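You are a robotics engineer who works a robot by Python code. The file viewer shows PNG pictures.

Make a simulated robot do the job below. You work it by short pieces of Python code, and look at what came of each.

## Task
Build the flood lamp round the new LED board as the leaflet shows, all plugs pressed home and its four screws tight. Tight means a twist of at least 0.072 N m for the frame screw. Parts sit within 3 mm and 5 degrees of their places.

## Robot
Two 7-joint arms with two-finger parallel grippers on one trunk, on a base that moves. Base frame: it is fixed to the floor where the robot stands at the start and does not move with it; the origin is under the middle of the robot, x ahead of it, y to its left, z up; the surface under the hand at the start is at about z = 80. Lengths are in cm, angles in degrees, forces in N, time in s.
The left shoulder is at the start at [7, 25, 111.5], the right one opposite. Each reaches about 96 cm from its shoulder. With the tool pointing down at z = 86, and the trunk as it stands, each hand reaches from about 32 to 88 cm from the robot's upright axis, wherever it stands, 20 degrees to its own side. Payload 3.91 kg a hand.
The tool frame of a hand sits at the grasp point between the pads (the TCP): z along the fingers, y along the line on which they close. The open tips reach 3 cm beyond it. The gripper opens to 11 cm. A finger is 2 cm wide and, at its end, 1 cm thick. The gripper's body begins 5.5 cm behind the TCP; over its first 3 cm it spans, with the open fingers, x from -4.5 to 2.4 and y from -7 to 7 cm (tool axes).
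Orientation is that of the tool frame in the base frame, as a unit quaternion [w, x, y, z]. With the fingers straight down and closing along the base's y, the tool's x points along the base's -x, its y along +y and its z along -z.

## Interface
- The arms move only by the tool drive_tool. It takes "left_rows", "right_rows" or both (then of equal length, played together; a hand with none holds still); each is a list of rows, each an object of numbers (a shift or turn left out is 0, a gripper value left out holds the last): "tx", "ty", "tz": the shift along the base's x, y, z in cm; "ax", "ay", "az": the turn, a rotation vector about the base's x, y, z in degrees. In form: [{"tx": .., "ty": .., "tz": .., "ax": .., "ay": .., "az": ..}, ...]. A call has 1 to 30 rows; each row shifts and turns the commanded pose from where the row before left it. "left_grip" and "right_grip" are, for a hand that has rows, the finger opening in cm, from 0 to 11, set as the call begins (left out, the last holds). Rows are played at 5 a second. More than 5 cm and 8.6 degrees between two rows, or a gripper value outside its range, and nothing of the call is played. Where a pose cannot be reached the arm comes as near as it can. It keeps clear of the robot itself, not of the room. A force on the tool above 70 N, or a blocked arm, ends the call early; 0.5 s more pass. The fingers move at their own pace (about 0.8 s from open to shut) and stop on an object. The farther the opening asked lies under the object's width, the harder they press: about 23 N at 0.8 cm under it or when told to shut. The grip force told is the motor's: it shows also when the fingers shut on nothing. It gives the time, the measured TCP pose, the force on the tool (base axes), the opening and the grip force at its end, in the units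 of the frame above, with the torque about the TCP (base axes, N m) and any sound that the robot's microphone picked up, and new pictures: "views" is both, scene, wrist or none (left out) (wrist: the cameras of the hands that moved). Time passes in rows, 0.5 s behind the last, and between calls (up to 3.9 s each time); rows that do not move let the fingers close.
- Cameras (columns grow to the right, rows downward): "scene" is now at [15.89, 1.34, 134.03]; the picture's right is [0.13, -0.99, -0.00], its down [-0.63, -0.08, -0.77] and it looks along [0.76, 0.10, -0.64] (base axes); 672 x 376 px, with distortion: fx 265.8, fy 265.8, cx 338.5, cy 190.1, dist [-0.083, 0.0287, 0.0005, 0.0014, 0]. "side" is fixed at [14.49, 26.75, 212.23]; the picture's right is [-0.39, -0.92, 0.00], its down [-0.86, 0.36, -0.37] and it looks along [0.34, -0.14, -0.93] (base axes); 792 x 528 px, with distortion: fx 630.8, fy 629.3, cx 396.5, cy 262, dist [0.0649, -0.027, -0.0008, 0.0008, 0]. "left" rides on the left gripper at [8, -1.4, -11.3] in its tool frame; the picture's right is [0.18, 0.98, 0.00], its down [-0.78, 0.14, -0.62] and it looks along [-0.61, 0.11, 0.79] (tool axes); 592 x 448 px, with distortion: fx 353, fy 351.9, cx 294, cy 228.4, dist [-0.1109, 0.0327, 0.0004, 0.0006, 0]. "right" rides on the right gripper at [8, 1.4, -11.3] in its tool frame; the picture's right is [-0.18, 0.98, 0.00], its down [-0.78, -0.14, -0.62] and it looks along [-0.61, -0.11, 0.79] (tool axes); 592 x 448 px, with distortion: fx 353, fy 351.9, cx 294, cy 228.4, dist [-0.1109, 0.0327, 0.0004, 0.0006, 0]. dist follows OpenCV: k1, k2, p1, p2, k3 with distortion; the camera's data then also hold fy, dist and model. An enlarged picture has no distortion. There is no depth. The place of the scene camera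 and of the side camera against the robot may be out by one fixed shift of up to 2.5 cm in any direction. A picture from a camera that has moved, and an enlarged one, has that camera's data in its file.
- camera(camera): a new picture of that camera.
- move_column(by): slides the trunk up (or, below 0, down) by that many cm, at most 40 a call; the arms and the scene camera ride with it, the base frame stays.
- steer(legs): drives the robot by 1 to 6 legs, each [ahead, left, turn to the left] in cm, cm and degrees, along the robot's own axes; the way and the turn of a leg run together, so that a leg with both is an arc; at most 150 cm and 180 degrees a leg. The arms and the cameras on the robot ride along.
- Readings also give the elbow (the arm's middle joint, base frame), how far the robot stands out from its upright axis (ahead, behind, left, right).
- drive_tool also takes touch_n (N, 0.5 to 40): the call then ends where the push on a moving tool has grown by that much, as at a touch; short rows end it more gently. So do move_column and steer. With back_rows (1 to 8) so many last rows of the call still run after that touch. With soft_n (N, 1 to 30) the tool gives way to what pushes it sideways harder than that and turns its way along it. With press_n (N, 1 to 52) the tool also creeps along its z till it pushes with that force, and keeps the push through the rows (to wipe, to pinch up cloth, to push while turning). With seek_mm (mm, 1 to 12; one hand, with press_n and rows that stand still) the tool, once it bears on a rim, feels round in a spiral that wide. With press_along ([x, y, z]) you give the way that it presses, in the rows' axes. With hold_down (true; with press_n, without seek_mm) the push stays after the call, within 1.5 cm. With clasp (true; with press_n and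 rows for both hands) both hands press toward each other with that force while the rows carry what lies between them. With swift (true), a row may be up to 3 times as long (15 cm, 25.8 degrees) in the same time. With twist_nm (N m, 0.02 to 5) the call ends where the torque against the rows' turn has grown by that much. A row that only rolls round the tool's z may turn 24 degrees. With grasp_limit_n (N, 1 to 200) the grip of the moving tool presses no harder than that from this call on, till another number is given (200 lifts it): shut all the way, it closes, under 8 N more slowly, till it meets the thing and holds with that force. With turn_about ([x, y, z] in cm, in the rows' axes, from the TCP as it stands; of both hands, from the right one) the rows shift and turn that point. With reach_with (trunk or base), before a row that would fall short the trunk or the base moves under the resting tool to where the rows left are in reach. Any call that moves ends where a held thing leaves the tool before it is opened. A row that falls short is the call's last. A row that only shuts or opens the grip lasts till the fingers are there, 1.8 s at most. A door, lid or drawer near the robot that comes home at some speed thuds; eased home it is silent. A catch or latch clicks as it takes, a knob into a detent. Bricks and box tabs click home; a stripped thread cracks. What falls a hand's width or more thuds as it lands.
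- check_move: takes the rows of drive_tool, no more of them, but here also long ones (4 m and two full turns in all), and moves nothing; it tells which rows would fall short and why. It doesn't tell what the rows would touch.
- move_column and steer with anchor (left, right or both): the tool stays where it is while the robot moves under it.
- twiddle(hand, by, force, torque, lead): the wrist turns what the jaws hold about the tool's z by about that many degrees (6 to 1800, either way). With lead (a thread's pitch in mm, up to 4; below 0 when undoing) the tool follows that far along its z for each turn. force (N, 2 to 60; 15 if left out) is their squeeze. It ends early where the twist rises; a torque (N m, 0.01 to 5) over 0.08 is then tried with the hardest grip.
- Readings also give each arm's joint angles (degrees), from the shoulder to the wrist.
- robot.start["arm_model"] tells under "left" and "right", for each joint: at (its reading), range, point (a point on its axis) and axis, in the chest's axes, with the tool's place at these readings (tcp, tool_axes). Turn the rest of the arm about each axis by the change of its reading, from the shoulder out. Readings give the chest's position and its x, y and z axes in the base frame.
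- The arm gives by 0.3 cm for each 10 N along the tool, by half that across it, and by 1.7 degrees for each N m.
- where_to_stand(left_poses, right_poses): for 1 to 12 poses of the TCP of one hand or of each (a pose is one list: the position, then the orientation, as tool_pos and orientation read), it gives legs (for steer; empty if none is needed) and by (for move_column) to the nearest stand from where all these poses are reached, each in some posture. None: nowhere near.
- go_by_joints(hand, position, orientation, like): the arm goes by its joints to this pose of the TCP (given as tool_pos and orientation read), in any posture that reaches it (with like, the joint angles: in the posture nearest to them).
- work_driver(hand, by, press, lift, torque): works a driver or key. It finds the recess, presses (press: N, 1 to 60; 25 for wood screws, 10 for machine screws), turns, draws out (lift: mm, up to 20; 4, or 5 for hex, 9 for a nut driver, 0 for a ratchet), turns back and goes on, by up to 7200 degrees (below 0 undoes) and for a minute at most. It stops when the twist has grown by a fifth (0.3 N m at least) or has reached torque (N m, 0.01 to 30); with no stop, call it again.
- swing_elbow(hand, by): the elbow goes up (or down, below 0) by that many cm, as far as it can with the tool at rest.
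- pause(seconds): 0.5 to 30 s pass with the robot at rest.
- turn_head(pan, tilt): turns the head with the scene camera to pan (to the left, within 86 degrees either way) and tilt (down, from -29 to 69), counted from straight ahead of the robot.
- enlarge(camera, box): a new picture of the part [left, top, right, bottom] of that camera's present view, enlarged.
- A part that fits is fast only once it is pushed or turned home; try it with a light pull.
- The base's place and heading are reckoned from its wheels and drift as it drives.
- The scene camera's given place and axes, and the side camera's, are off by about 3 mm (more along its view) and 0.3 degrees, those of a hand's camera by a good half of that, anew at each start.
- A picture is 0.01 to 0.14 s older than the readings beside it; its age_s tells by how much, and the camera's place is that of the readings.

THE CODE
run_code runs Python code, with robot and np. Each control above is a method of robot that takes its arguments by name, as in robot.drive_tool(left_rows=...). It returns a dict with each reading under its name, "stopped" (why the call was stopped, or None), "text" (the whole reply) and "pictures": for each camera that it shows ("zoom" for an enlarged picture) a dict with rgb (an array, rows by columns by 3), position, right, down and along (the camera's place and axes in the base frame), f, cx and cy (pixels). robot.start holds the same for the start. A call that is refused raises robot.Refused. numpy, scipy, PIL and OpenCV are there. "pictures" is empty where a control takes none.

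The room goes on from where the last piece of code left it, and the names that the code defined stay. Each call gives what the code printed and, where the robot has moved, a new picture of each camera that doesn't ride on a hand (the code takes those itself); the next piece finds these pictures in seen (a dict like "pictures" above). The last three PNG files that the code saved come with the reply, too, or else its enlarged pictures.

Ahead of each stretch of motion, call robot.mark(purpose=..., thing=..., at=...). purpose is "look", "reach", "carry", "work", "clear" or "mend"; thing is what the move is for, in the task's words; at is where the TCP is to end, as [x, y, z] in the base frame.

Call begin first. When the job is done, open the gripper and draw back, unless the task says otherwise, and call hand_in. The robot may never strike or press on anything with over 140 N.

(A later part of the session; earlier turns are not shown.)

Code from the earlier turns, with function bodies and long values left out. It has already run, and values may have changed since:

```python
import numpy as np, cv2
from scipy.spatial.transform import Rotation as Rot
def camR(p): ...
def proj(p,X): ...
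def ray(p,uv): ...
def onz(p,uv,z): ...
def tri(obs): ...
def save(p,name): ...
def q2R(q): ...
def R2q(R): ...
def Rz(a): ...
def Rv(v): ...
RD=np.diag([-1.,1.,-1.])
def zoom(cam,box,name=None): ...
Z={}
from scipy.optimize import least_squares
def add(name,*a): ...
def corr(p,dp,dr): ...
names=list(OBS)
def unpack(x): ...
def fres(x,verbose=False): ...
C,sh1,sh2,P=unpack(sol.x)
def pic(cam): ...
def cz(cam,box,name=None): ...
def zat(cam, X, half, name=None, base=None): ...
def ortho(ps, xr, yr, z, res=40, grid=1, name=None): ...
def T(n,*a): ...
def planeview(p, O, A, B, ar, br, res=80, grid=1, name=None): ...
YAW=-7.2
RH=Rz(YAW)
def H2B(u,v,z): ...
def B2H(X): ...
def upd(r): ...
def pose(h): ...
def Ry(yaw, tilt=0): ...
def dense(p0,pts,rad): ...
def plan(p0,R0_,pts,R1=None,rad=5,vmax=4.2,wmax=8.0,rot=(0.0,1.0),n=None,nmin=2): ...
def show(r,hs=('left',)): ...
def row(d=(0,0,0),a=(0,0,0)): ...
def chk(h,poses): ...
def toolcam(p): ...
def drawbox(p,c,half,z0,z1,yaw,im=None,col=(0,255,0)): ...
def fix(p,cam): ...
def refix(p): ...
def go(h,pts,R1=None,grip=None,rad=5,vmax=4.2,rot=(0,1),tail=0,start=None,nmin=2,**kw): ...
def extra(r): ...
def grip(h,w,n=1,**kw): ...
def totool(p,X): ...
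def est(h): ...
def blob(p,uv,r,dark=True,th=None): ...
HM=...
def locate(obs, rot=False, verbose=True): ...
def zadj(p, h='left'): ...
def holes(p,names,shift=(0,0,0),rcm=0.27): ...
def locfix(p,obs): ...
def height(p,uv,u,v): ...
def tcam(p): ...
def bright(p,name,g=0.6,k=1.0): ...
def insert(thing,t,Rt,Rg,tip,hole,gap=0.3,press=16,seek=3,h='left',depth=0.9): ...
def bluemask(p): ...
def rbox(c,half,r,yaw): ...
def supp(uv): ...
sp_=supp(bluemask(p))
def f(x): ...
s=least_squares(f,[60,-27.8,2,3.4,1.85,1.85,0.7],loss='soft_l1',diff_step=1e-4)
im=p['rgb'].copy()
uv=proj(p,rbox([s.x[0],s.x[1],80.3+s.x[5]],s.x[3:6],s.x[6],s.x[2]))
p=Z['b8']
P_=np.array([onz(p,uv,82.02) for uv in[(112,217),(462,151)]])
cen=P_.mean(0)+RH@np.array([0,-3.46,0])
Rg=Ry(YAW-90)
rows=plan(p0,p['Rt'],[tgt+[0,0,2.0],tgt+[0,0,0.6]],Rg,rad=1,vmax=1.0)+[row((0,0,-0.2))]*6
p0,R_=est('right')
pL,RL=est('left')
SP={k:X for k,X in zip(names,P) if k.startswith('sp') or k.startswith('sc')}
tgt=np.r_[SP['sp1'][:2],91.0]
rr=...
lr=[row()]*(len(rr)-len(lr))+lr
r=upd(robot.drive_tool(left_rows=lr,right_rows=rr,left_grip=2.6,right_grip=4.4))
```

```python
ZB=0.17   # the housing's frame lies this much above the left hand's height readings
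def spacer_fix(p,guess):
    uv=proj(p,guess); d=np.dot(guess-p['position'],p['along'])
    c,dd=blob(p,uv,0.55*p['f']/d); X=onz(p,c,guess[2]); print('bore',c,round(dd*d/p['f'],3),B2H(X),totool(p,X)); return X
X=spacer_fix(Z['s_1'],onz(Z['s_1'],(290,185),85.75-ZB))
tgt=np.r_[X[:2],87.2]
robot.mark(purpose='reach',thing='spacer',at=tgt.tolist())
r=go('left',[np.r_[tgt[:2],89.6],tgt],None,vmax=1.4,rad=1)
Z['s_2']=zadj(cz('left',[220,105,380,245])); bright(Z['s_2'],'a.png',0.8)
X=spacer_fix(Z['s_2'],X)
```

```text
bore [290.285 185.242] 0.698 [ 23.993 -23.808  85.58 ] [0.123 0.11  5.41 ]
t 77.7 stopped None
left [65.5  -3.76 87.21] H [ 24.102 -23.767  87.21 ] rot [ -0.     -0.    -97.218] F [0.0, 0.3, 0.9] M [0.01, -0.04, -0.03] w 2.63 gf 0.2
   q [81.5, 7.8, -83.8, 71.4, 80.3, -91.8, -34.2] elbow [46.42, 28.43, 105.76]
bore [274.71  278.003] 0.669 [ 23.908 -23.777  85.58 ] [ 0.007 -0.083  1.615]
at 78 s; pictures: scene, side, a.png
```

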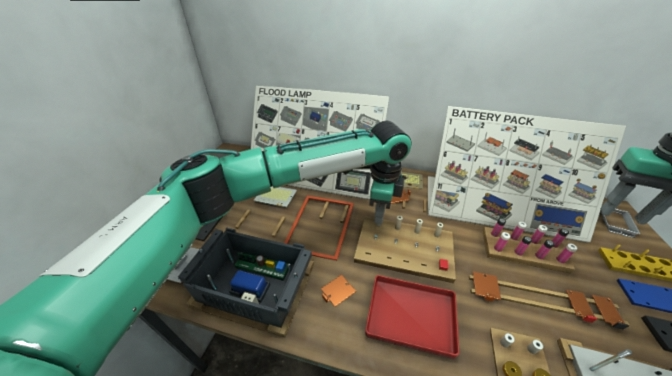

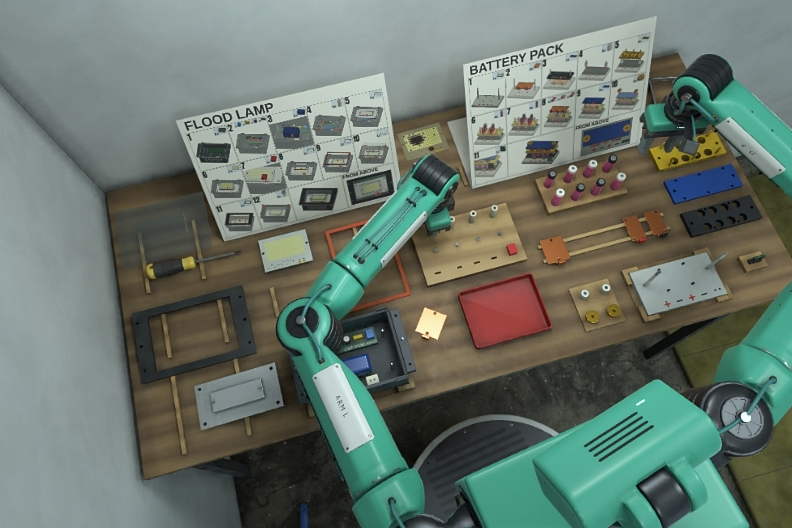

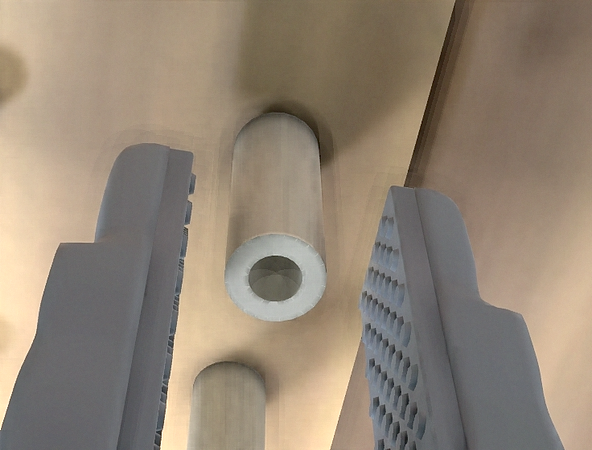

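```python
def carry_spacer(post):
    r=grip('left',0,1)
    Z['s_3']=cz('left',[220,105,380,245])
    p0,_=est('left'); tgt=H2B(HM[post][0]+0.05,HM[post][1]+0.1,93.7)
    robot.mark(purpose='carry',thing='spacer',at=tgt.tolist())
    r=go('left',[np.r_[p0[:2],97],np.r_[tgt[:2],97],tgt],Ry(YAW-90),rad=[7,2.9])
    print(r['stands out'])
    Z['s_4']=cz('left',[220,85,380,225]); bright(Z['s_4'],'a.png',0.8); Z['s_4f']=pic('left'); bright(Z['s_4f'],'b.png',0.8)
carry_spacer('pFL')
```

```text
t 78.3 stopped None
left [65.47 -3.82 87.41] H [ 24.08  -23.831  87.41 ] rot [ -0.      0.13  -97.218] F [-0.5, -0.2, -0.6] M [0.01, -0.01, -0.03] w 1.3 gf 23.0
   q [81.6, 7.7, -83.8, 71.3, 80.3, -92.0, -34.2] elbow [46.42, 28.43, 105.76]
  * left_mean force : [-0.25, 0.38, -0.09]
  * right_mean force : [-0.35, -0.17, -0.28]
t 81.9 stopped None
left [49.13 30.16 93.66] H [ 3.61   7.834 93.66 ] rot [ -0.     -0.    -97.218] F [-0.5, -0.1, -0.2] M [-0.03, 0.01, -0.03] w 1.3 gf 23.1
   q [78.1, 62.6, -74.4, 119.9, 87.7, -97.0, -40.7] elbow [27.03, 59.66, 108.23]
[62.9, 29.0, 67.3, 68.7]
at 82 s; pictures: scene, side, a.png, b.png
```

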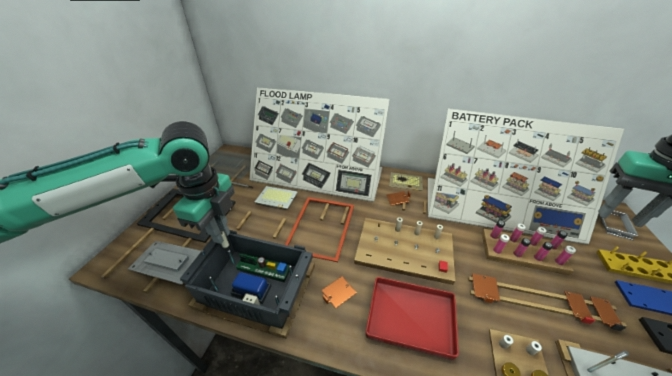

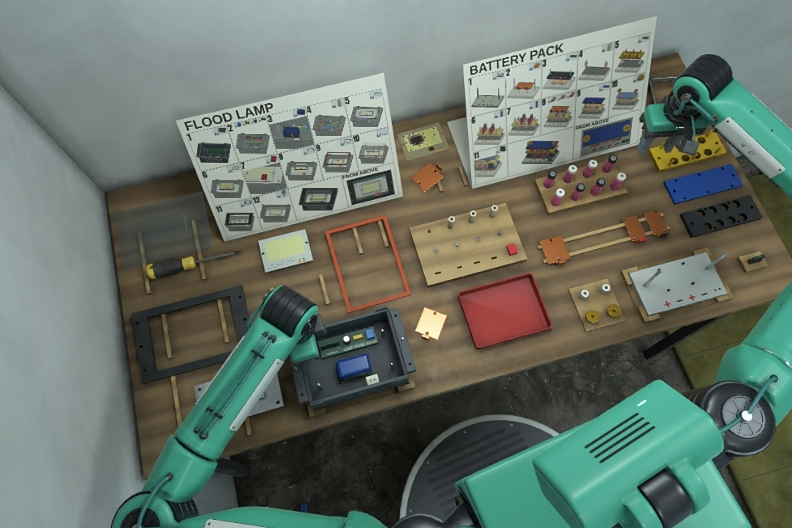

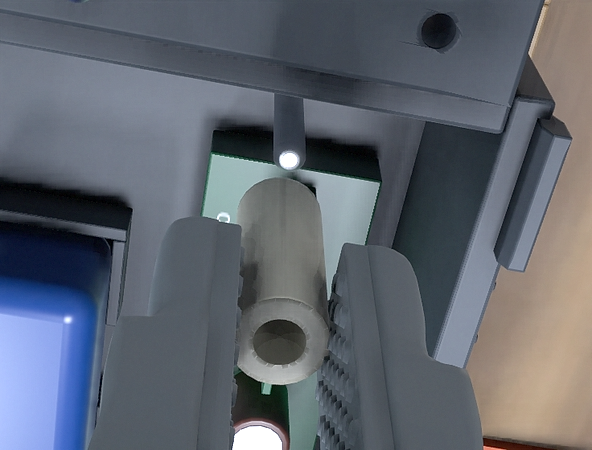

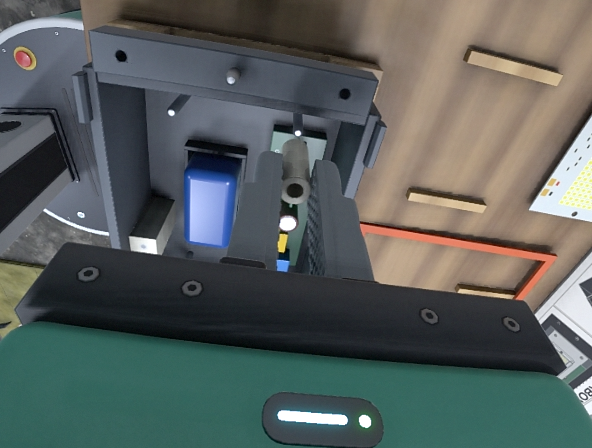

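```python
def feat(h,n,shift=(0,0,-0.17),half=1.3,base=None):
    X=H2B(*HM[n]); base=base or pic(h)
    p=zat(h,X+shift,half,base=base); uv=proj(p,X+shift); d=np.dot(X-p['position'],p['along']); s=p['f']/d
    g=cv2.GaussianBlur(p['rgb'].astype(np.float32).mean(2),(0,0),0.07*s)
    yy,xx=np.mgrid[:g.shape[0],:g.shape[1]]; m=(xx-uv[0])**2+(yy-uv[1])**2<(0.45*s)**2
    br=n[0] in 'pd'
    k=np.argmax(np.where(m,g if br else -g,-1e9)); u0=(xx.flat[k],yy.flat[k])
    c,dd=blob(p,u0,(0.27 if br else 0.42 if n[0]=='h' else 0.27)*s,dark=not br)
    im=p['rgb'].copy(); cv2.circle(im,(int(round(c[0]*16)),int(round(c[1]*16))),int(dd*8),(0,255,0),1,cv2.LINE_AA,4)
    im=cv2.getRectSubPix(im,(200,200),(float(c[0]),float(c[1])))
    return (p,n,c),im,dd/s
def autoloc(h,ns,name='c.png',**kw):
    base=pic(h); o=[feat(h,n,base=base,**kw) for n in ns]
    save(np.hstack([x[1] for x in o]),name); print('diam',[round(x[2],2) for x in o])
    t,Rt=locate([x[0] for x in o]); print('tcp',B2H(t),'pic',B2H(base['tcp']),Rot.from_matrix(Rt@RD.T).as_rotvec(degrees=True)); return t,Rt
t,Rt=autoloc('left',['pFL','pNL','hFL','hNL','soc1'])
def spacer_in_hand(p,top,apex):
    q=tcam(p); c,dd=blob(p,top,42); a=onz(q,c,1.65); b=onz(q,apex,5.55); print('top',a,'bottom edge',b); return a,b
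a,b=spacer_in_hand(Z['s_4'],(279,343),(280,177))
```

```text
diam [np.float64(0.31), np.float64(0.34), np.float64(0.53), np.float64(0.54), np.float64(0.44)]
shift [-0.352 -0.62   0.203  0.931 -0.616  0.404] res [ -0.    5.5  -5.4   3.8   4.6   3.2  -6.8  -2.   11.1 -13.2]
tcp [ 3.36   7.428 93.654] pic [ 3.481  7.881 93.571] [  1.239   0.503 -96.73 ]
top [ 0.104 -0.281  1.65 ] bottom edge [ 0.651 -0.117  5.55 ]
at 82 s; pictures: c.png
```

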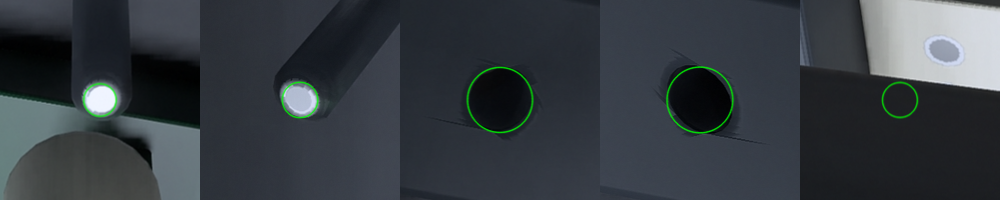

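```python
t,Rt=autoloc('left',['pFL','pNL','hFL','hNL'])
p=Z['s_4']; q=tcam(p); print(onz(q,(279,343),1.65))
def drawcyl(q,c0,c1,r,im=None,col=(0,255,0)):
    im=q['rgb'].copy() if im is None else im
    a=np.radians(np.arange(0,360,6))
    for c in(c0,c1):
        uv=proj(q,np.asarray(c)+np.stack([r*np.cos(a),r*np.sin(a),0*a],1)); cv2.polylines(im,[np.round(uv*16).astype(np.int32)],True,col,1,cv2.LINE_AA,4)
    return im
Z['s_5']=cz('left',[245,125,345,215]); q=tcam(Z['s_5']); q['rgb']=(np.clip(q['rgb']/np.percentile(q['rgb'],95),0,1)**0.8*255).astype(np.uint8)
save(drawcyl(q,[0,0,1.65],[0,0,5.55],0.66),'a.png')
```

```text
diam [np.float64(0.31), np.float64(0.34), np.float64(0.53), np.float64(0.54)]
shift [-0.099 -0.316  0.383  0.021  0.002  0.029] res [ 0.  -0.4  0.1 -0.3  0.1  0.2 -0.2  0.3]
tcp [ 3.425  7.56  93.952] pic [ 3.481  7.881 93.571] [  0.036   0.193 -97.11 ]
[-0.015 -0.02   1.65 ]
at 82 s; pictures: c.png, a.png
```

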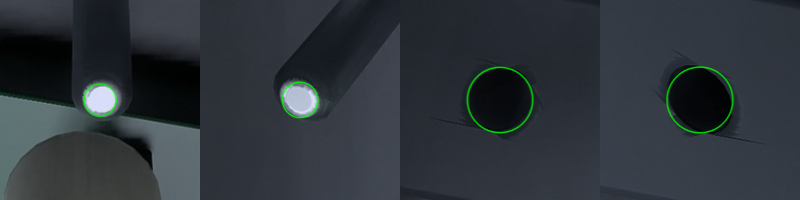

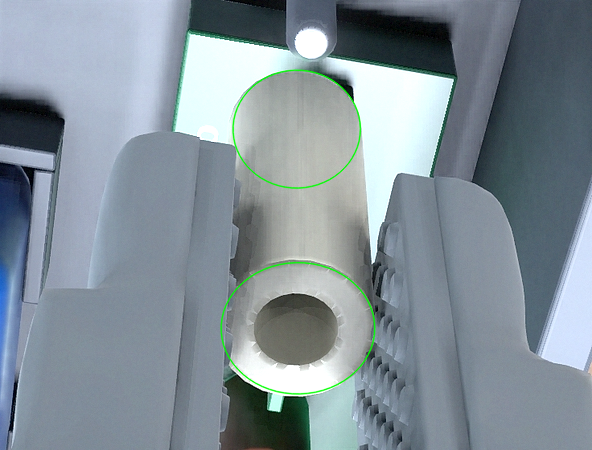

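```python
ZB=0.26
def set_spacer(post,t,Rt,off=(0,0)):
    Rg=Ry(YAW-90); top=H2B(*HM[post])-Rg@np.array([off[0],off[1],5.55]); end=top+[0,0,81.3-86.05]
    robot.mark(purpose='carry',thing='spacer',at=end.tolist())
    rows=plan(t,Rt,[top+[0,0,1.0],top+[0,0,0.3]],Rg,rad=0.6,vmax=0.8)+[row((0,0,-0.3))]*3+[row((0,0,-0.5))]*7+[row((0,0,-0.25))]*5
    r=upd(robot.drive_tool(left_rows=rows,touch_n=6,soft_n=3)); show(r); extra(r); print('expected z',end[2]-ZB); return r
r=set_spacer('pFL',t,Rt)
Z['s_6']=cz('left',[220,85,380,225]); bright(Z['s_6'],'a.png',0.8)
```

```text
t 86.4 stopped stopped in row 19 (left hand): the force on the tool changed by as much as was asked; the commanded pose now lies on the row's line, as far along as the tool got
left [49.31 30.07 86.62] H [ 3.8    7.767 86.62 ] rot [  0.259  -0.389 -97.218] F [-0.7, 2.3, -0.6] M [0.04, -0.01, -0.02] w 1.3 gf 23.2
   q [70.9, 62.4, -77.4, 119.0, 79.9, -90.0, -41.6] elbow [26.12, 59.66, 105.64]
  * stopped in row 19 (left hand) : the force on the tool changed by as much as was asked; the commanded pose now lies on the row's line, as far along as the tool got
expected z 86.58999999999999
at 86 s; pictures: scene, side, a.png
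```

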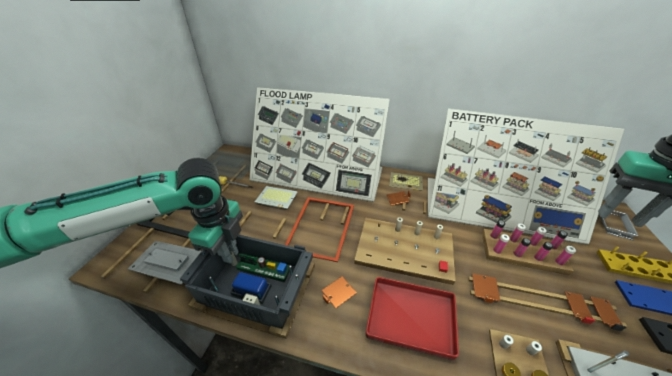

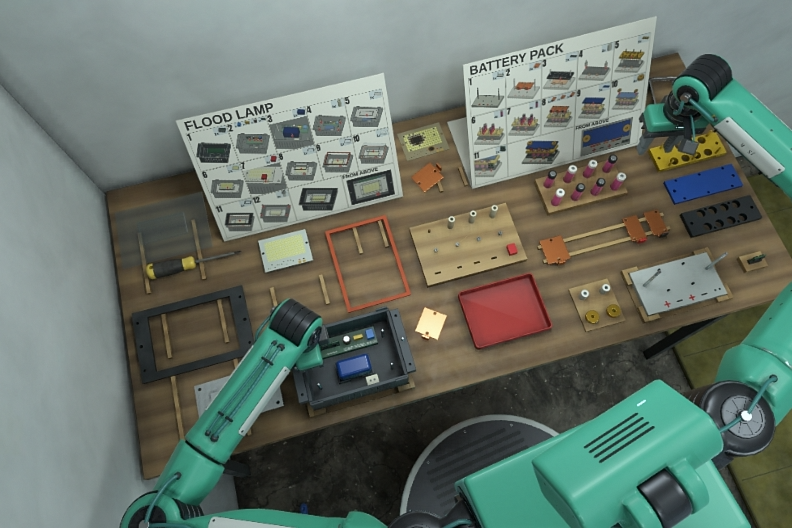

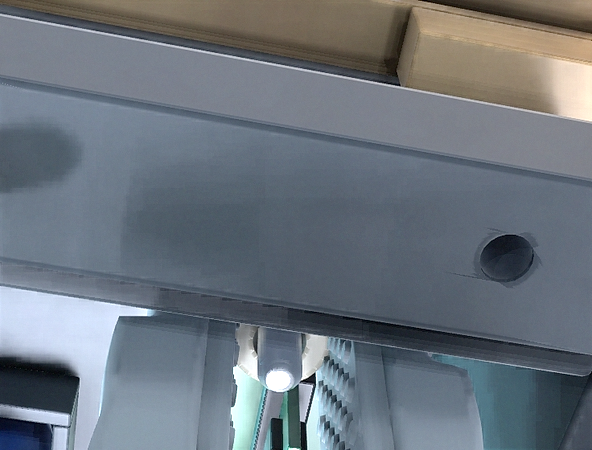

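```python
def fetch_spacer(k):
    p0,R_=est('left'); tgt=np.r_[SP[k][:2]+[0.05,0.05],90.8]
    robot.mark(purpose='reach',thing='spacer',at=tgt.tolist())
    rows=[row(),row((0,0,0.4))]+plan(p0+[0,0,0.4],R_,[np.r_[p0[:2],96],np.r_[tgt[:2],96],tgt],Ry(YAW-90),rad=[3.2,4.6])
    r=upd(robot.drive_tool(left_rows=rows,left_grip=2.3)); show(r); extra(r)
    Z['s_1']=zadj(cz('left',[220,90,380,230])); bright(Z['s_1'],'a.png',0.8)
    X=spacer_fix(Z['s_1'],SP[k]-[0,0,ZB]); return X
X=fetch_spacer('sp4')
Z['hH8']=cz('scene',[190,225,320,313],'b.png')
```

```text
t 91.7 stopped None
left [ 63.46 -18.75  90.69] H [ 23.957 -38.895  90.69 ] rot [  0.13    0.259 -97.056] F [0.5, -0.3, -0.6] M [0.02, 0.01, -0.01] w 2.3 gf 0.1
   q [84.1, -13.0, -82.7, 52.4, 80.0, -93.3, -32.5] elbow [45.36, 14.35, 108.13]
bore [289.071 212.591] 0.708 [ 23.965 -39.001  85.432] [-0.099  0.168  5.317]
at 92 s; pictures: scene, side, a.png, b.png
```

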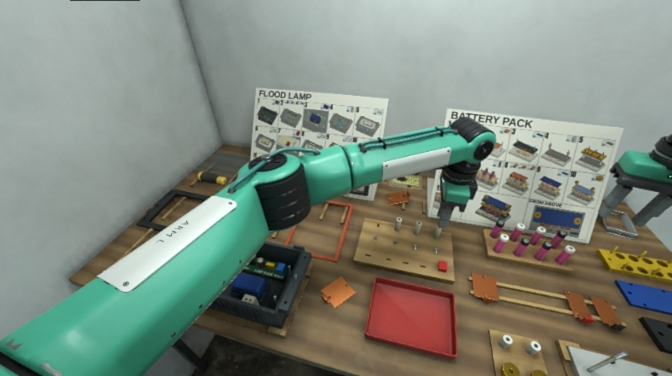

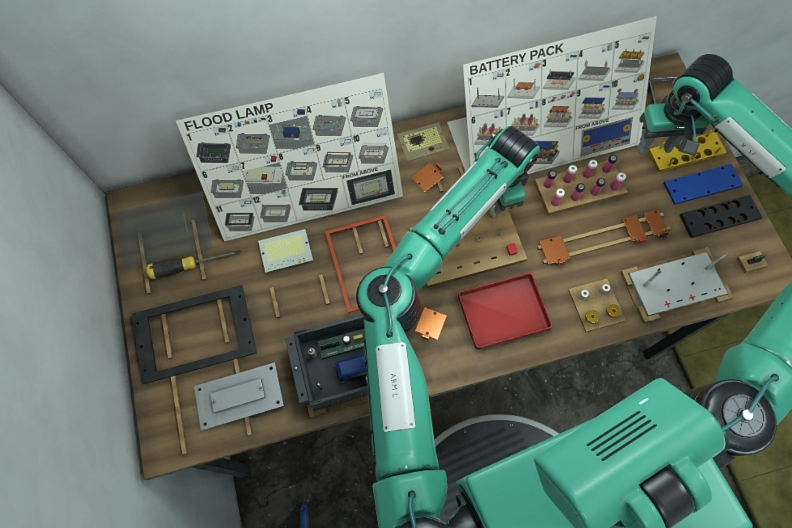

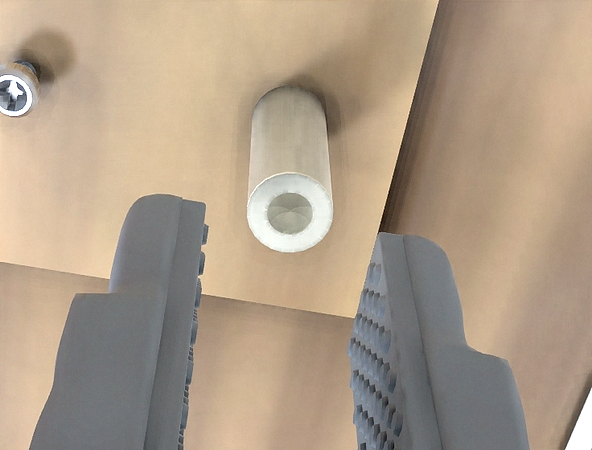

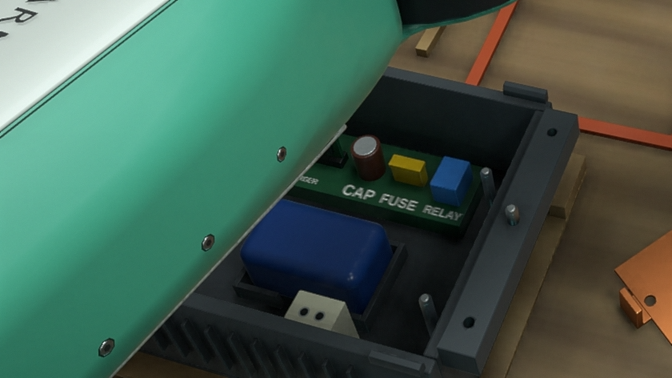

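```python
def down_spacer(X,post):
    tgt=np.r_[X[:2]+[-0.08,0],87.15]
    robot.mark(purpose='reach',thing='spacer',at=tgt.tolist())
    r=go('left',[np.r_[tgt[:2],89.5],tgt],None,vmax=1.4,rad=1)
    Z['s_2']=zadj(cz('left',[220,105,380,245]))
    X2=spacer_fix(Z['s_2'],X); o=totool(Z['s_2'],X2)
    if np.abs(o[:2]).max()>0.25:
        bright(Z['s_2'],'a.png',0.8); return None
    carry_spacer(post)
    Z['s_5']=cz('left',[245,125,345,215]); q=tcam(Z['s_5']); q['rgb']=(np.clip(q['rgb']/np.percentile(q['rgb'],95),0,1)**0.8*255).astype(np.uint8)
    save(drawcyl(q,[o[0],0,o[2]],[o[0],0,o[2]+3.9],0.66),'a.png'); return o
o=down_spacer(X,'pNR')
```

```text
t 93.0 stopped None
left [ 63.31 -18.59  87.11] H [ 23.788 -38.755  87.11 ] rot [  0.13    0.259 -97.056] F [1.1, -0.6, 0.2] M [-0.01, 0.01, 0.0] w 2.3 gf 0.0
   q [81.1, -13.2, -83.9, 51.3, 78.0, -90.9, -33.1] elbow [45.13, 13.67, 106.27]
bore [266.975 264.363] 0.842 [ 23.52  -38.668  85.432] [ 0.132 -0.209  1.725]
t 93.5 stopped None
left [ 63.47 -18.78  87.14] H [ 23.971 -38.923  87.14 ] rot [  0.13    0.259 -97.056] F [1.2, -0.6, 0.4] M [0.01, -0.02, 0.01] w 1.31 gf 22.8
   q [81.2, -13.3, -83.8, 51.2, 78.1, -91.0, -33.2] elbow [45.01, 13.91, 106.24]
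  * left_mean force : [-0.01, -0.1, -0.33]
  * right_mean force : [-0.21, -0.18, -0.31]
t 97.5 stopped None
left [40.29 15.97 93.67] H [-3.382 -7.353 93.67 ] rot [ -0.     -0.259 -96.971] F [-0.7, 0.0, 0.1] M [-0.02, -0.05, -0.07] w 1.31 gf 22.7
   q [80.9, 46.1, -78.1, 133.6, 88.8, -98.0, -10.4] elbow [35.91, 52.7, 107.45]
[62.9, 29.0, 59.9, 68.8]
at 98 s; pictures: scene, side, b.png, a.png
```

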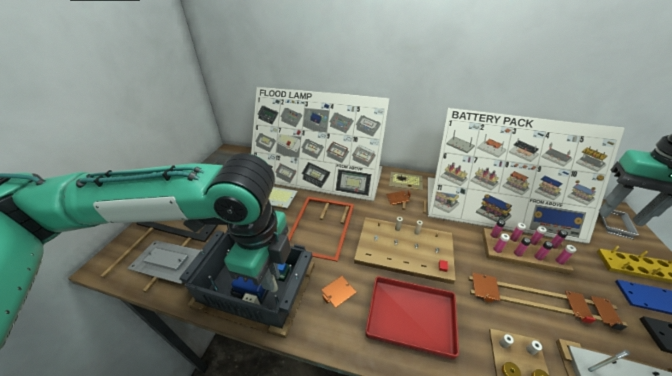

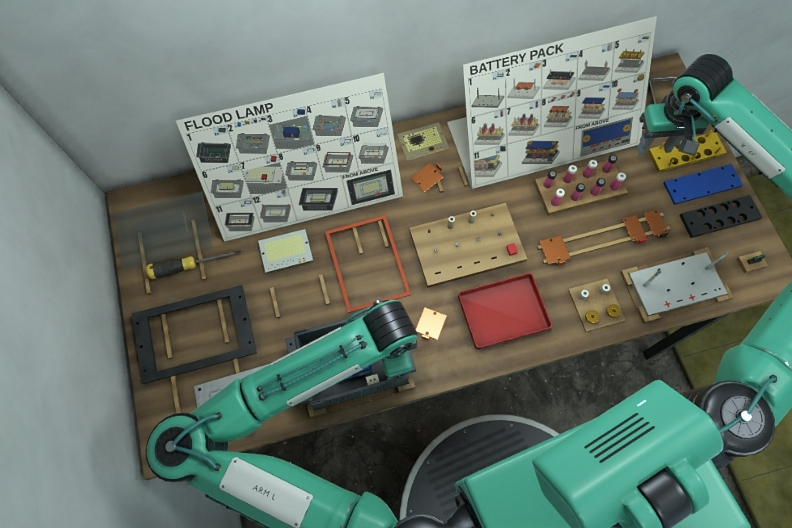

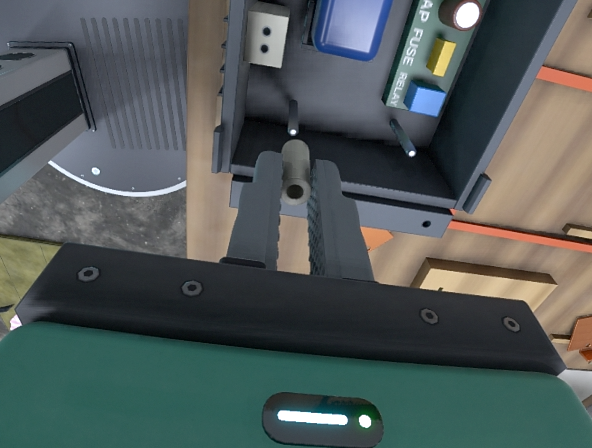

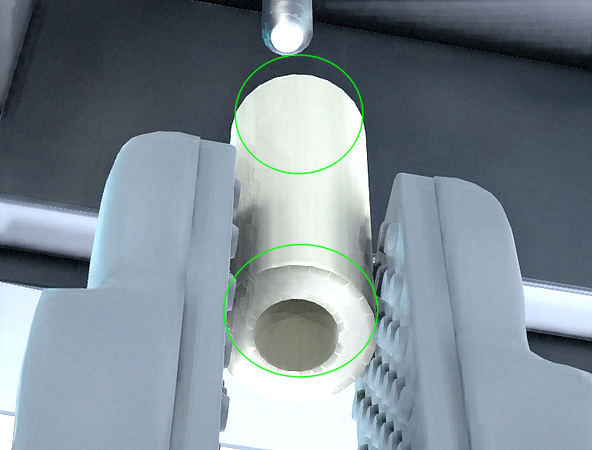

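```python
q=tcam(Z['s_5']); o=onz(q,(295,335),1.68); print(o,onz(q,(298,74),5.58))
t,Rt=autoloc('left',['pNR','pFR','soc1','soc2','hFR'],shift=(0.1,0.15,-0.26))
```

```text
[-0.076 -0.008  1.68 ] [ 0.593 -0.091  5.58 ]
diam [np.float64(0.34), np.float64(0.37), np.float64(0.39), np.float64(0.39), np.float64(0.46)]
shift [ 0.048 -0.044  0.235 -0.007  0.007 -0.059] res [ 0.8  0.5 -0.7  0.3 -0.1 -0.3 -0.1 -0.2  0.1 -0.2]
tcp [-3.485 -7.55  93.954] pic [-3.529 -7.51  93.718] [ -0.097  -0.12  -97.217]
at 98 s; pictures: c.png
```

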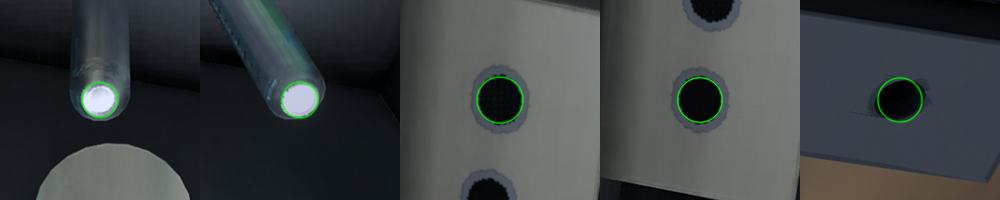

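```python
r=set_spacer('pNR',t,Rt,off=(-0.07,0))
if abs(r['left_tool_pos'][2]-86.6)<0.35:
    X=fetch_spacer('sp3')
```

```text
t 102.1 stopped stopped in row 19 (left hand): the force on the tool changed by as much as was asked; the commanded pose now lies on the row's line, as far along as the tool got
left [40.25 15.91 86.32] H [-3.414 -7.417 86.32 ] rot [ -0.     -0.259 -96.971] F [0.0, -0.2, -0.5] M [-0.01, -0.02, 0.03] w 1.31 gf 23.0
   q [73.3, 46.7, -83.5, 132.9, 77.5, -93.3, -12.1] elbow [34.72, 52.81, 103.79]
  * stopped in row 19 (left hand) : the force on the tool changed by as much as was asked; the commanded pose now lies on the row's line, as far along as the tool got
expected z 86.58999999999999
t 106.2 stopped None
left [ 64.07 -13.7   90.62] H [ 23.929 -33.808  90.62 ] rot [  0.259  -0.13  -97.218] F [0.3, 0.2, -0.1] M [0.0, 0.03, -0.03] w 2.28 gf 0.0
   q [84.2, -5.2, -83.1, 60.9, 81.2, -93.4, -31.7] elbow [46.81, 19.31, 107.67]
bore [283.112 218.504] 0.696 [ 24.006 -33.978  85.479] [-0.151  0.079  5.179]
at 106 s; pictures: scene, side, a.png
```

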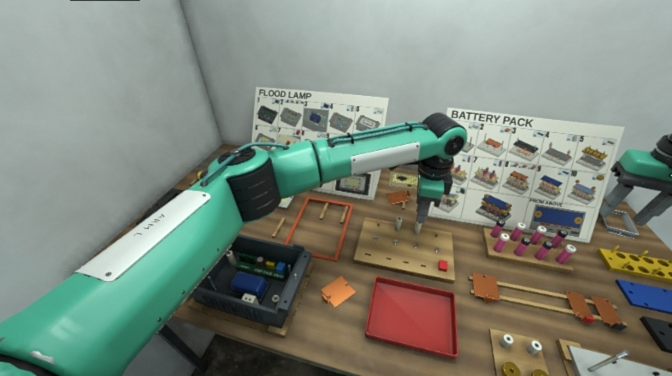

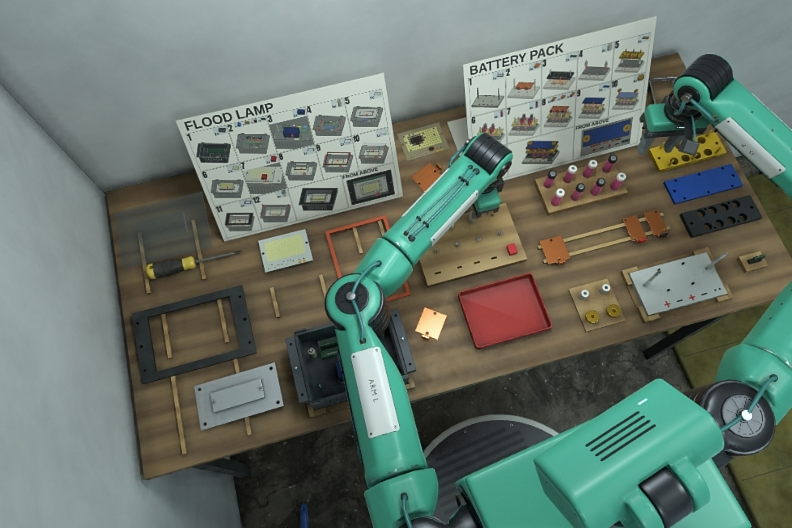

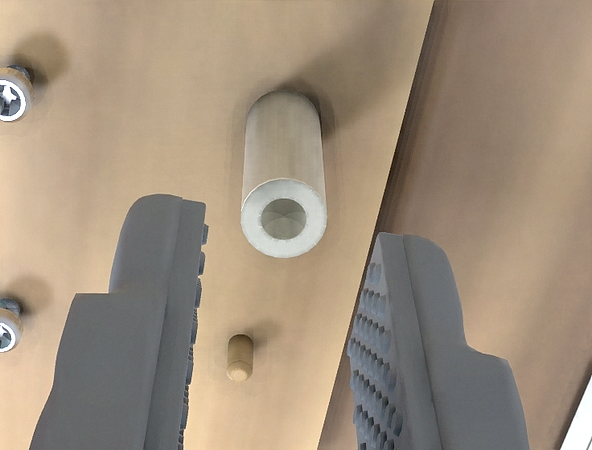

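```python
def ringfit(p,guess,r0,dr=0.05,span=0.4,sign=1):
    g=cv2.GaussianBlur(p['rgb'].astype(np.float32).mean(2),(0,0),1.0); a=np.radians(np.arange(0,360,6)); U=np.stack([np.cos(a),np.sin(a),0*a],1)
    def sc(X):
        o=proj(p,X+U*(r0+dr)).astype(np.float32); i=proj(p,X+U*(r0-dr)).astype(np.float32)
        d=sign*(cv2.remap(g,o[None,:,0],o[None,:,1],cv2.INTER_LINEAR)-cv2.remap(g,i[None,:,0],i[None,:,1],cv2.INTER_LINEAR))
        return np.mean(np.sign(d)*np.sqrt(np.abs(d)))
    X=np.array(guess,float)
    for st,n in((span/10,10),(span/50,5)):
        cand=[X+[i*st,j*st,0] for i in range(-n,n+1) for j in range(-n,n+1)]; X=cand[int(np.argmax([sc(c) for c in cand]))]
    return X,sc(X)
def spacer_fix(p,guess):
    X,s=ringfit(p,guess,0.345,0.035); print('bore',proj(p,X),round(float(s),2),B2H(X),totool(p,X)); return X
o=down_spacer(X,'pFR')
if o is not None: t,Rt=autoloc('left',['pNR','pFR','soc1','soc2','hNR'][1:],shift=(0.1,0.15,-0.26))
```

```text
t 107.3 stopped None
left [ 64.18 -13.72  87.2 ] H [ 24.041 -33.814  87.2  ] rot [ -0.     -0.    -97.132] F [-0.5, -0.4, -0.4] M [-0.01, 0.0, -0.03] w 2.28 gf 0.1
   q [81.5, -5.4, -84.3, 60.3, 79.2, -91.1, -32.0] elbow [45.81, 19.18, 105.92]
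bore [286.773 276.341] 3.63 [ 23.981 -33.973  85.479] [-0.021  0.089  1.751]
t 107.9 stopped None
left [ 64.19 -13.74  87.18] H [ 24.053 -33.833  87.18 ] rot [ -0.     -0.    -97.132] F [1.2, -0.9, 0.6] M [0.06, -0.03, -0.02] w 1.29 gf 23.3
   q [81.5, -5.5, -84.3, 60.1, 79.2, -91.1, -32.1] elbow [45.81, 19.18, 105.92]
  * left_mean force : [0.5, -0.03, -0.19]
  * right_mean force : [-0.04, -0.01, -0.12]
t 110.9 stopped None
left [47.23 15.01 93.49] H [ 3.624 -7.435 93.49 ] rot [ -0.13   -0.    -97.218] F [0.5, 0.1, 0.2] M [0.01, -0.01, -0.04] w 1.29 gf 22.4
   q [81.5, 42.5, -77.8, 121.8, 87.8, -98.6, -18.8] elbow [37.63, 50.76, 107.25]
[62.9, 29.0, 58.0, 68.7]
diam [np.float64(0.35), np.float64(0.4), np.float64(0.39), np.float64(0.48)]
shift [ 0.015 -0.005  0.329 -0.003  0.012 -0.043] res [-0.9  0.   0.1 -0.4  0.2 -0.3  0.4  0.8]
tcp [ 3.458 -7.512 93.957] pic [ 3.451 -7.507 93.628] [ -0.032   0.046 -97.24 ]
at 111 s; pictures: scene, side, b.png, a.png, c.png
```

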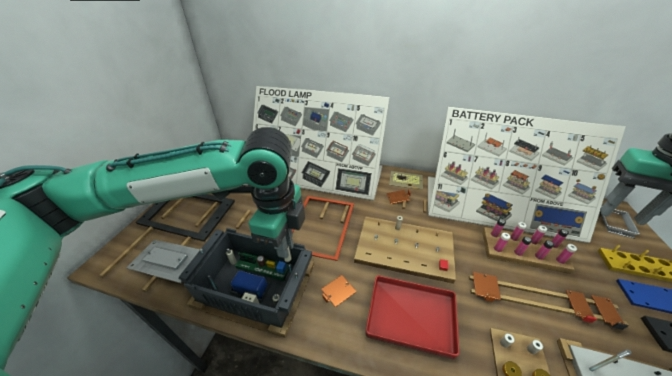

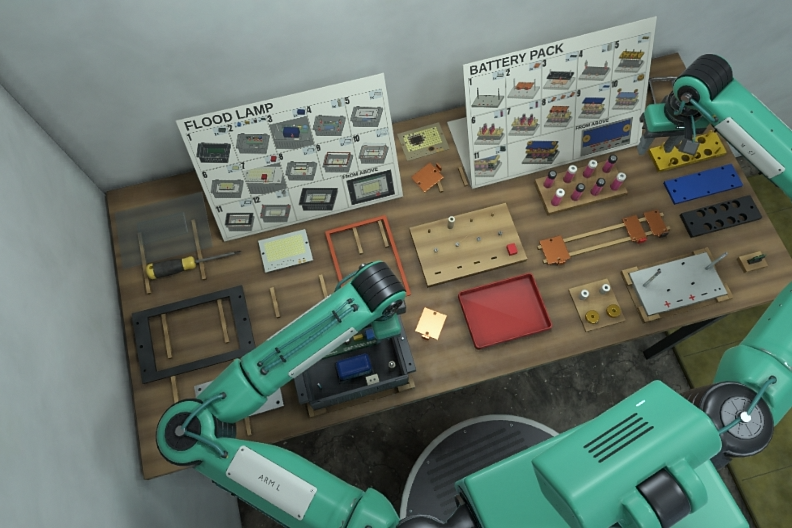

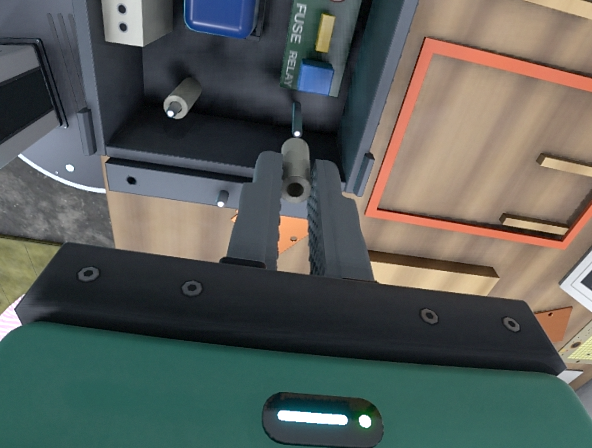

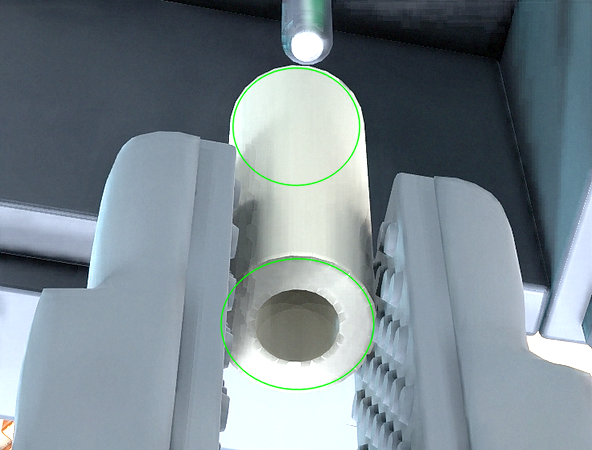

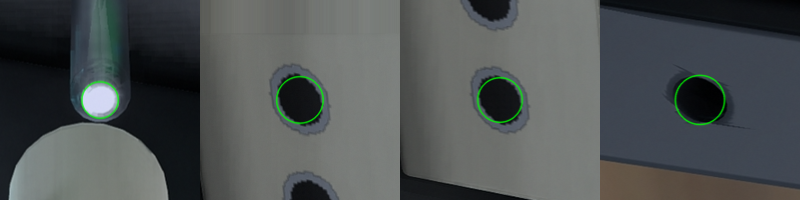

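```python
r=set_spacer('pFR',t,Rt,off=(0.0,0.0))
if abs(r['left_tool_pos'][2]-86.6)<0.35:
    X=fetch_spacer('sp2')
```

```text
t 115.5 stopped stopped in row 19 (left hand): the force on the tool changed by as much as was asked; the commanded pose now lies on the row's line, as far along as the tool got
left [47.22 14.98 86.42] H [ 3.617 -7.466 86.42 ] rot [ -0.     -0.13  -97.057] F [2.0, 0.8, -0.5] M [-0.04, -0.01, -0.01] w 1.29 gf 23.3
   q [74.8, 42.8, -81.9, 121.0, 79.0, -93.6, -20.1] elbow [36.84, 50.81, 103.81]
  * stopped in row 19 (left hand) : the force on the tool changed by as much as was asked; the commanded pose now lies on the row's line, as far along as the tool got
expected z 86.58999999999999
t 119.2 stopped None
left [64.82 -8.73 90.74] H [ 24.05  -28.783  90.74 ] rot [  0.13   -0.    -97.218] F [0.1, 0.4, 0.1] M [0.0, -0.03, 0.05] w 2.27 gf 0.0
   q [83.2, 1.3, -81.9, 66.8, 80.4, -94.3, -32.5] elbow [46.75, 23.75, 107.39]
bore [277.784 207.57 ] 4.55 [ 23.951 -28.9    85.499] [-0.033 -0.031  5.294]
at 119 s; pictures: scene, side, a.png
```

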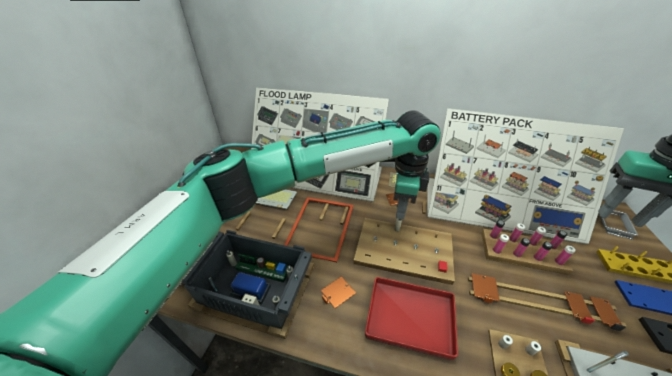

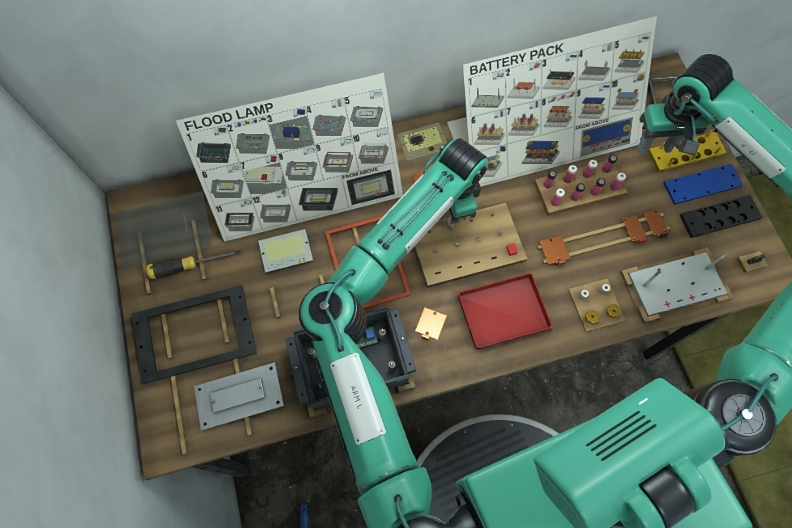

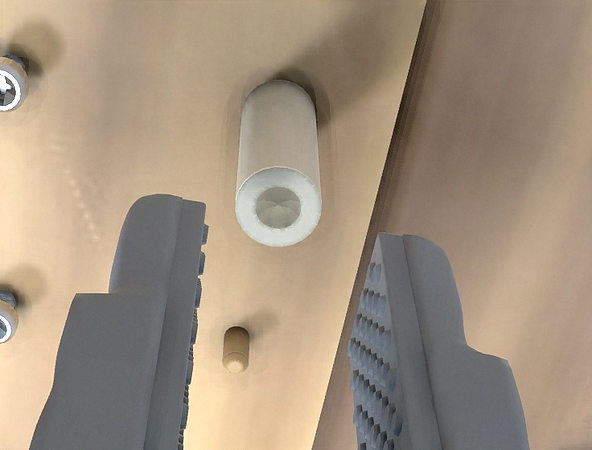

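```python
robot.mark(purpose='reach',thing='spacer',at=est('left')[0].tolist())
r=upd(robot.swing_elbow(hand='left',by=14)); show(r); extra(r)
Z['s_1']=zadj(cz('left',[220,90,380,230])); X=spacer_fix(Z['s_1'],SP['sp2']-[0,0,ZB]); bright(Z['s_1'],'a.png',0.8)
```

```text
t 120.8 stopped None
left [64.85 -8.68 90.71] H [ 24.074 -28.73   90.71 ] rot [ -0.     -0.13  -97.218] F [-0.3, -0.1, 1.1] M [0.02, -0.01, 0.02] w 2.27 gf 0.1
   q [105.4, -2.8, -118.9, 66.8, 117.0, -70.2, -36.2] elbow [45.64, 21.33, 121.44]
bore [275.939 211.71 ] 4.82 [ 23.931 -28.87   85.499] [-0.067 -0.055  5.204]
at 121 s; pictures: scene, side, a.png
```

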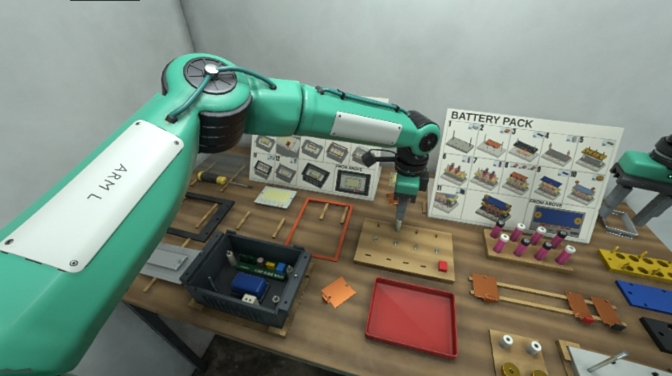

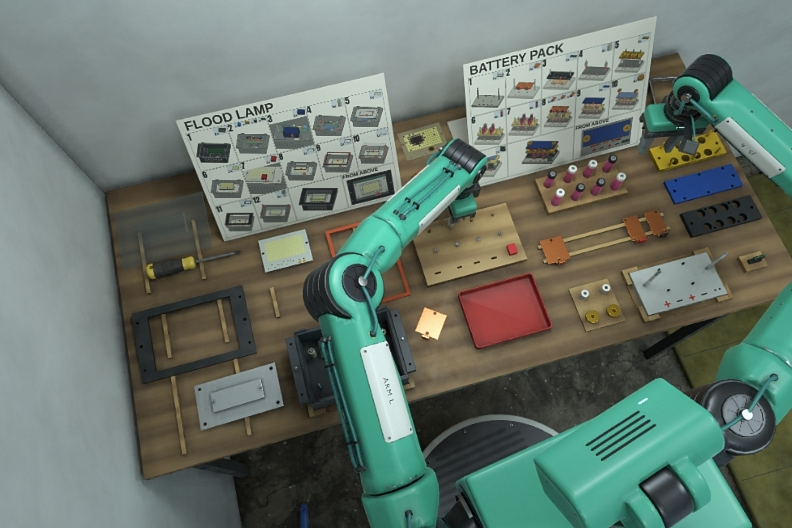

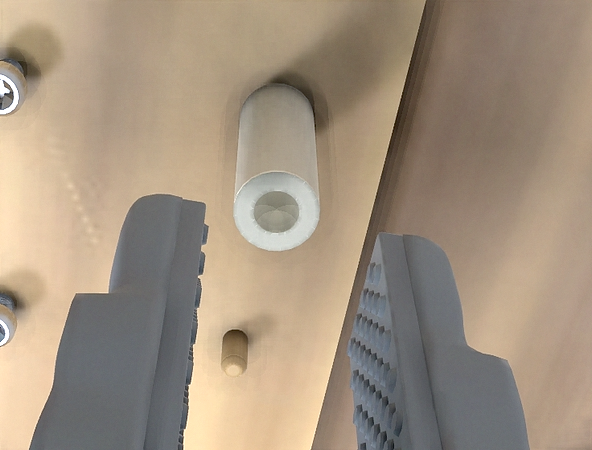

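```python
o=down_spacer(X+[0.04,0,0],'pNL')
if o is not None: t,Rt=autoloc('left',['pNL','pFL','hNL','hFL'],shift=(0.1,0.15,-0.26))
```

```text
t 122.1 stopped None
left [64.69 -8.81 87.16] H [ 23.931 -28.879  87.16 ] rot [  0.259  -0.    -97.056] F [0.0, 0.3, 0.0] M [-0.01, -0.02, 0.02] w 2.27 gf 0.1
   q [102.1, -3.2, -119.6, 66.5, 114.5, -68.2, -35.4] elbow [46.3, 20.95, 119.1]
bore [287.509 277.403] 2.83 [ 23.968 -28.97   85.499] [-0.02   0.099  1.725]
t 122.6 stopped None
left [64.69 -8.77 87.18] H [ 23.926 -28.839  87.18 ] rot [  0.13    0.13  -97.057] F [1.1, 0.1, 0.3] M [-0.03, -0.01, -0.02] w 1.3 gf 22.6
   q [102.1, -3.1, -119.6, 66.5, 114.5, -68.3, -35.4] elbow [46.3, 20.95, 119.1]
  * left_mean force : [0.28, -0.29, 0.25]
  * right_mean force : [0.02, 0.36, 0.3]
t 126.2 stopped None
left [42.34 31.08 93.64] H [-3.242  7.895 93.64 ] rot [ -0.13   -0.259 -97.132] F [-0.5, 0.7, -0.4] M [-0.02, 0.01, 0.0] w 1.3 gf 23.2
   q [121.5, 68.0, -124.1, 131.5, 95.5, -78.9, -37.6] elbow [21.88, 61.52, 119.68]
[62.9, 29.0, 69.4, 68.7]
diam [np.float64(0.29), np.float64(0.31), np.float64(0.54), np.float64(0.51)]
shift [ 0.01  -0.149  0.236 -0.    -0.019  0.053] res [ 0.7  0.2  0.3 -0.2 -0.6 -0.2 -0.3  0.2]
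tcp [-3.532  7.607 93.957] pic [-3.571  7.752 93.721] [ -0.058  -0.17  -97.14 ]
at 126 s; pictures: scene, side, b.png, a.png, c.png
```

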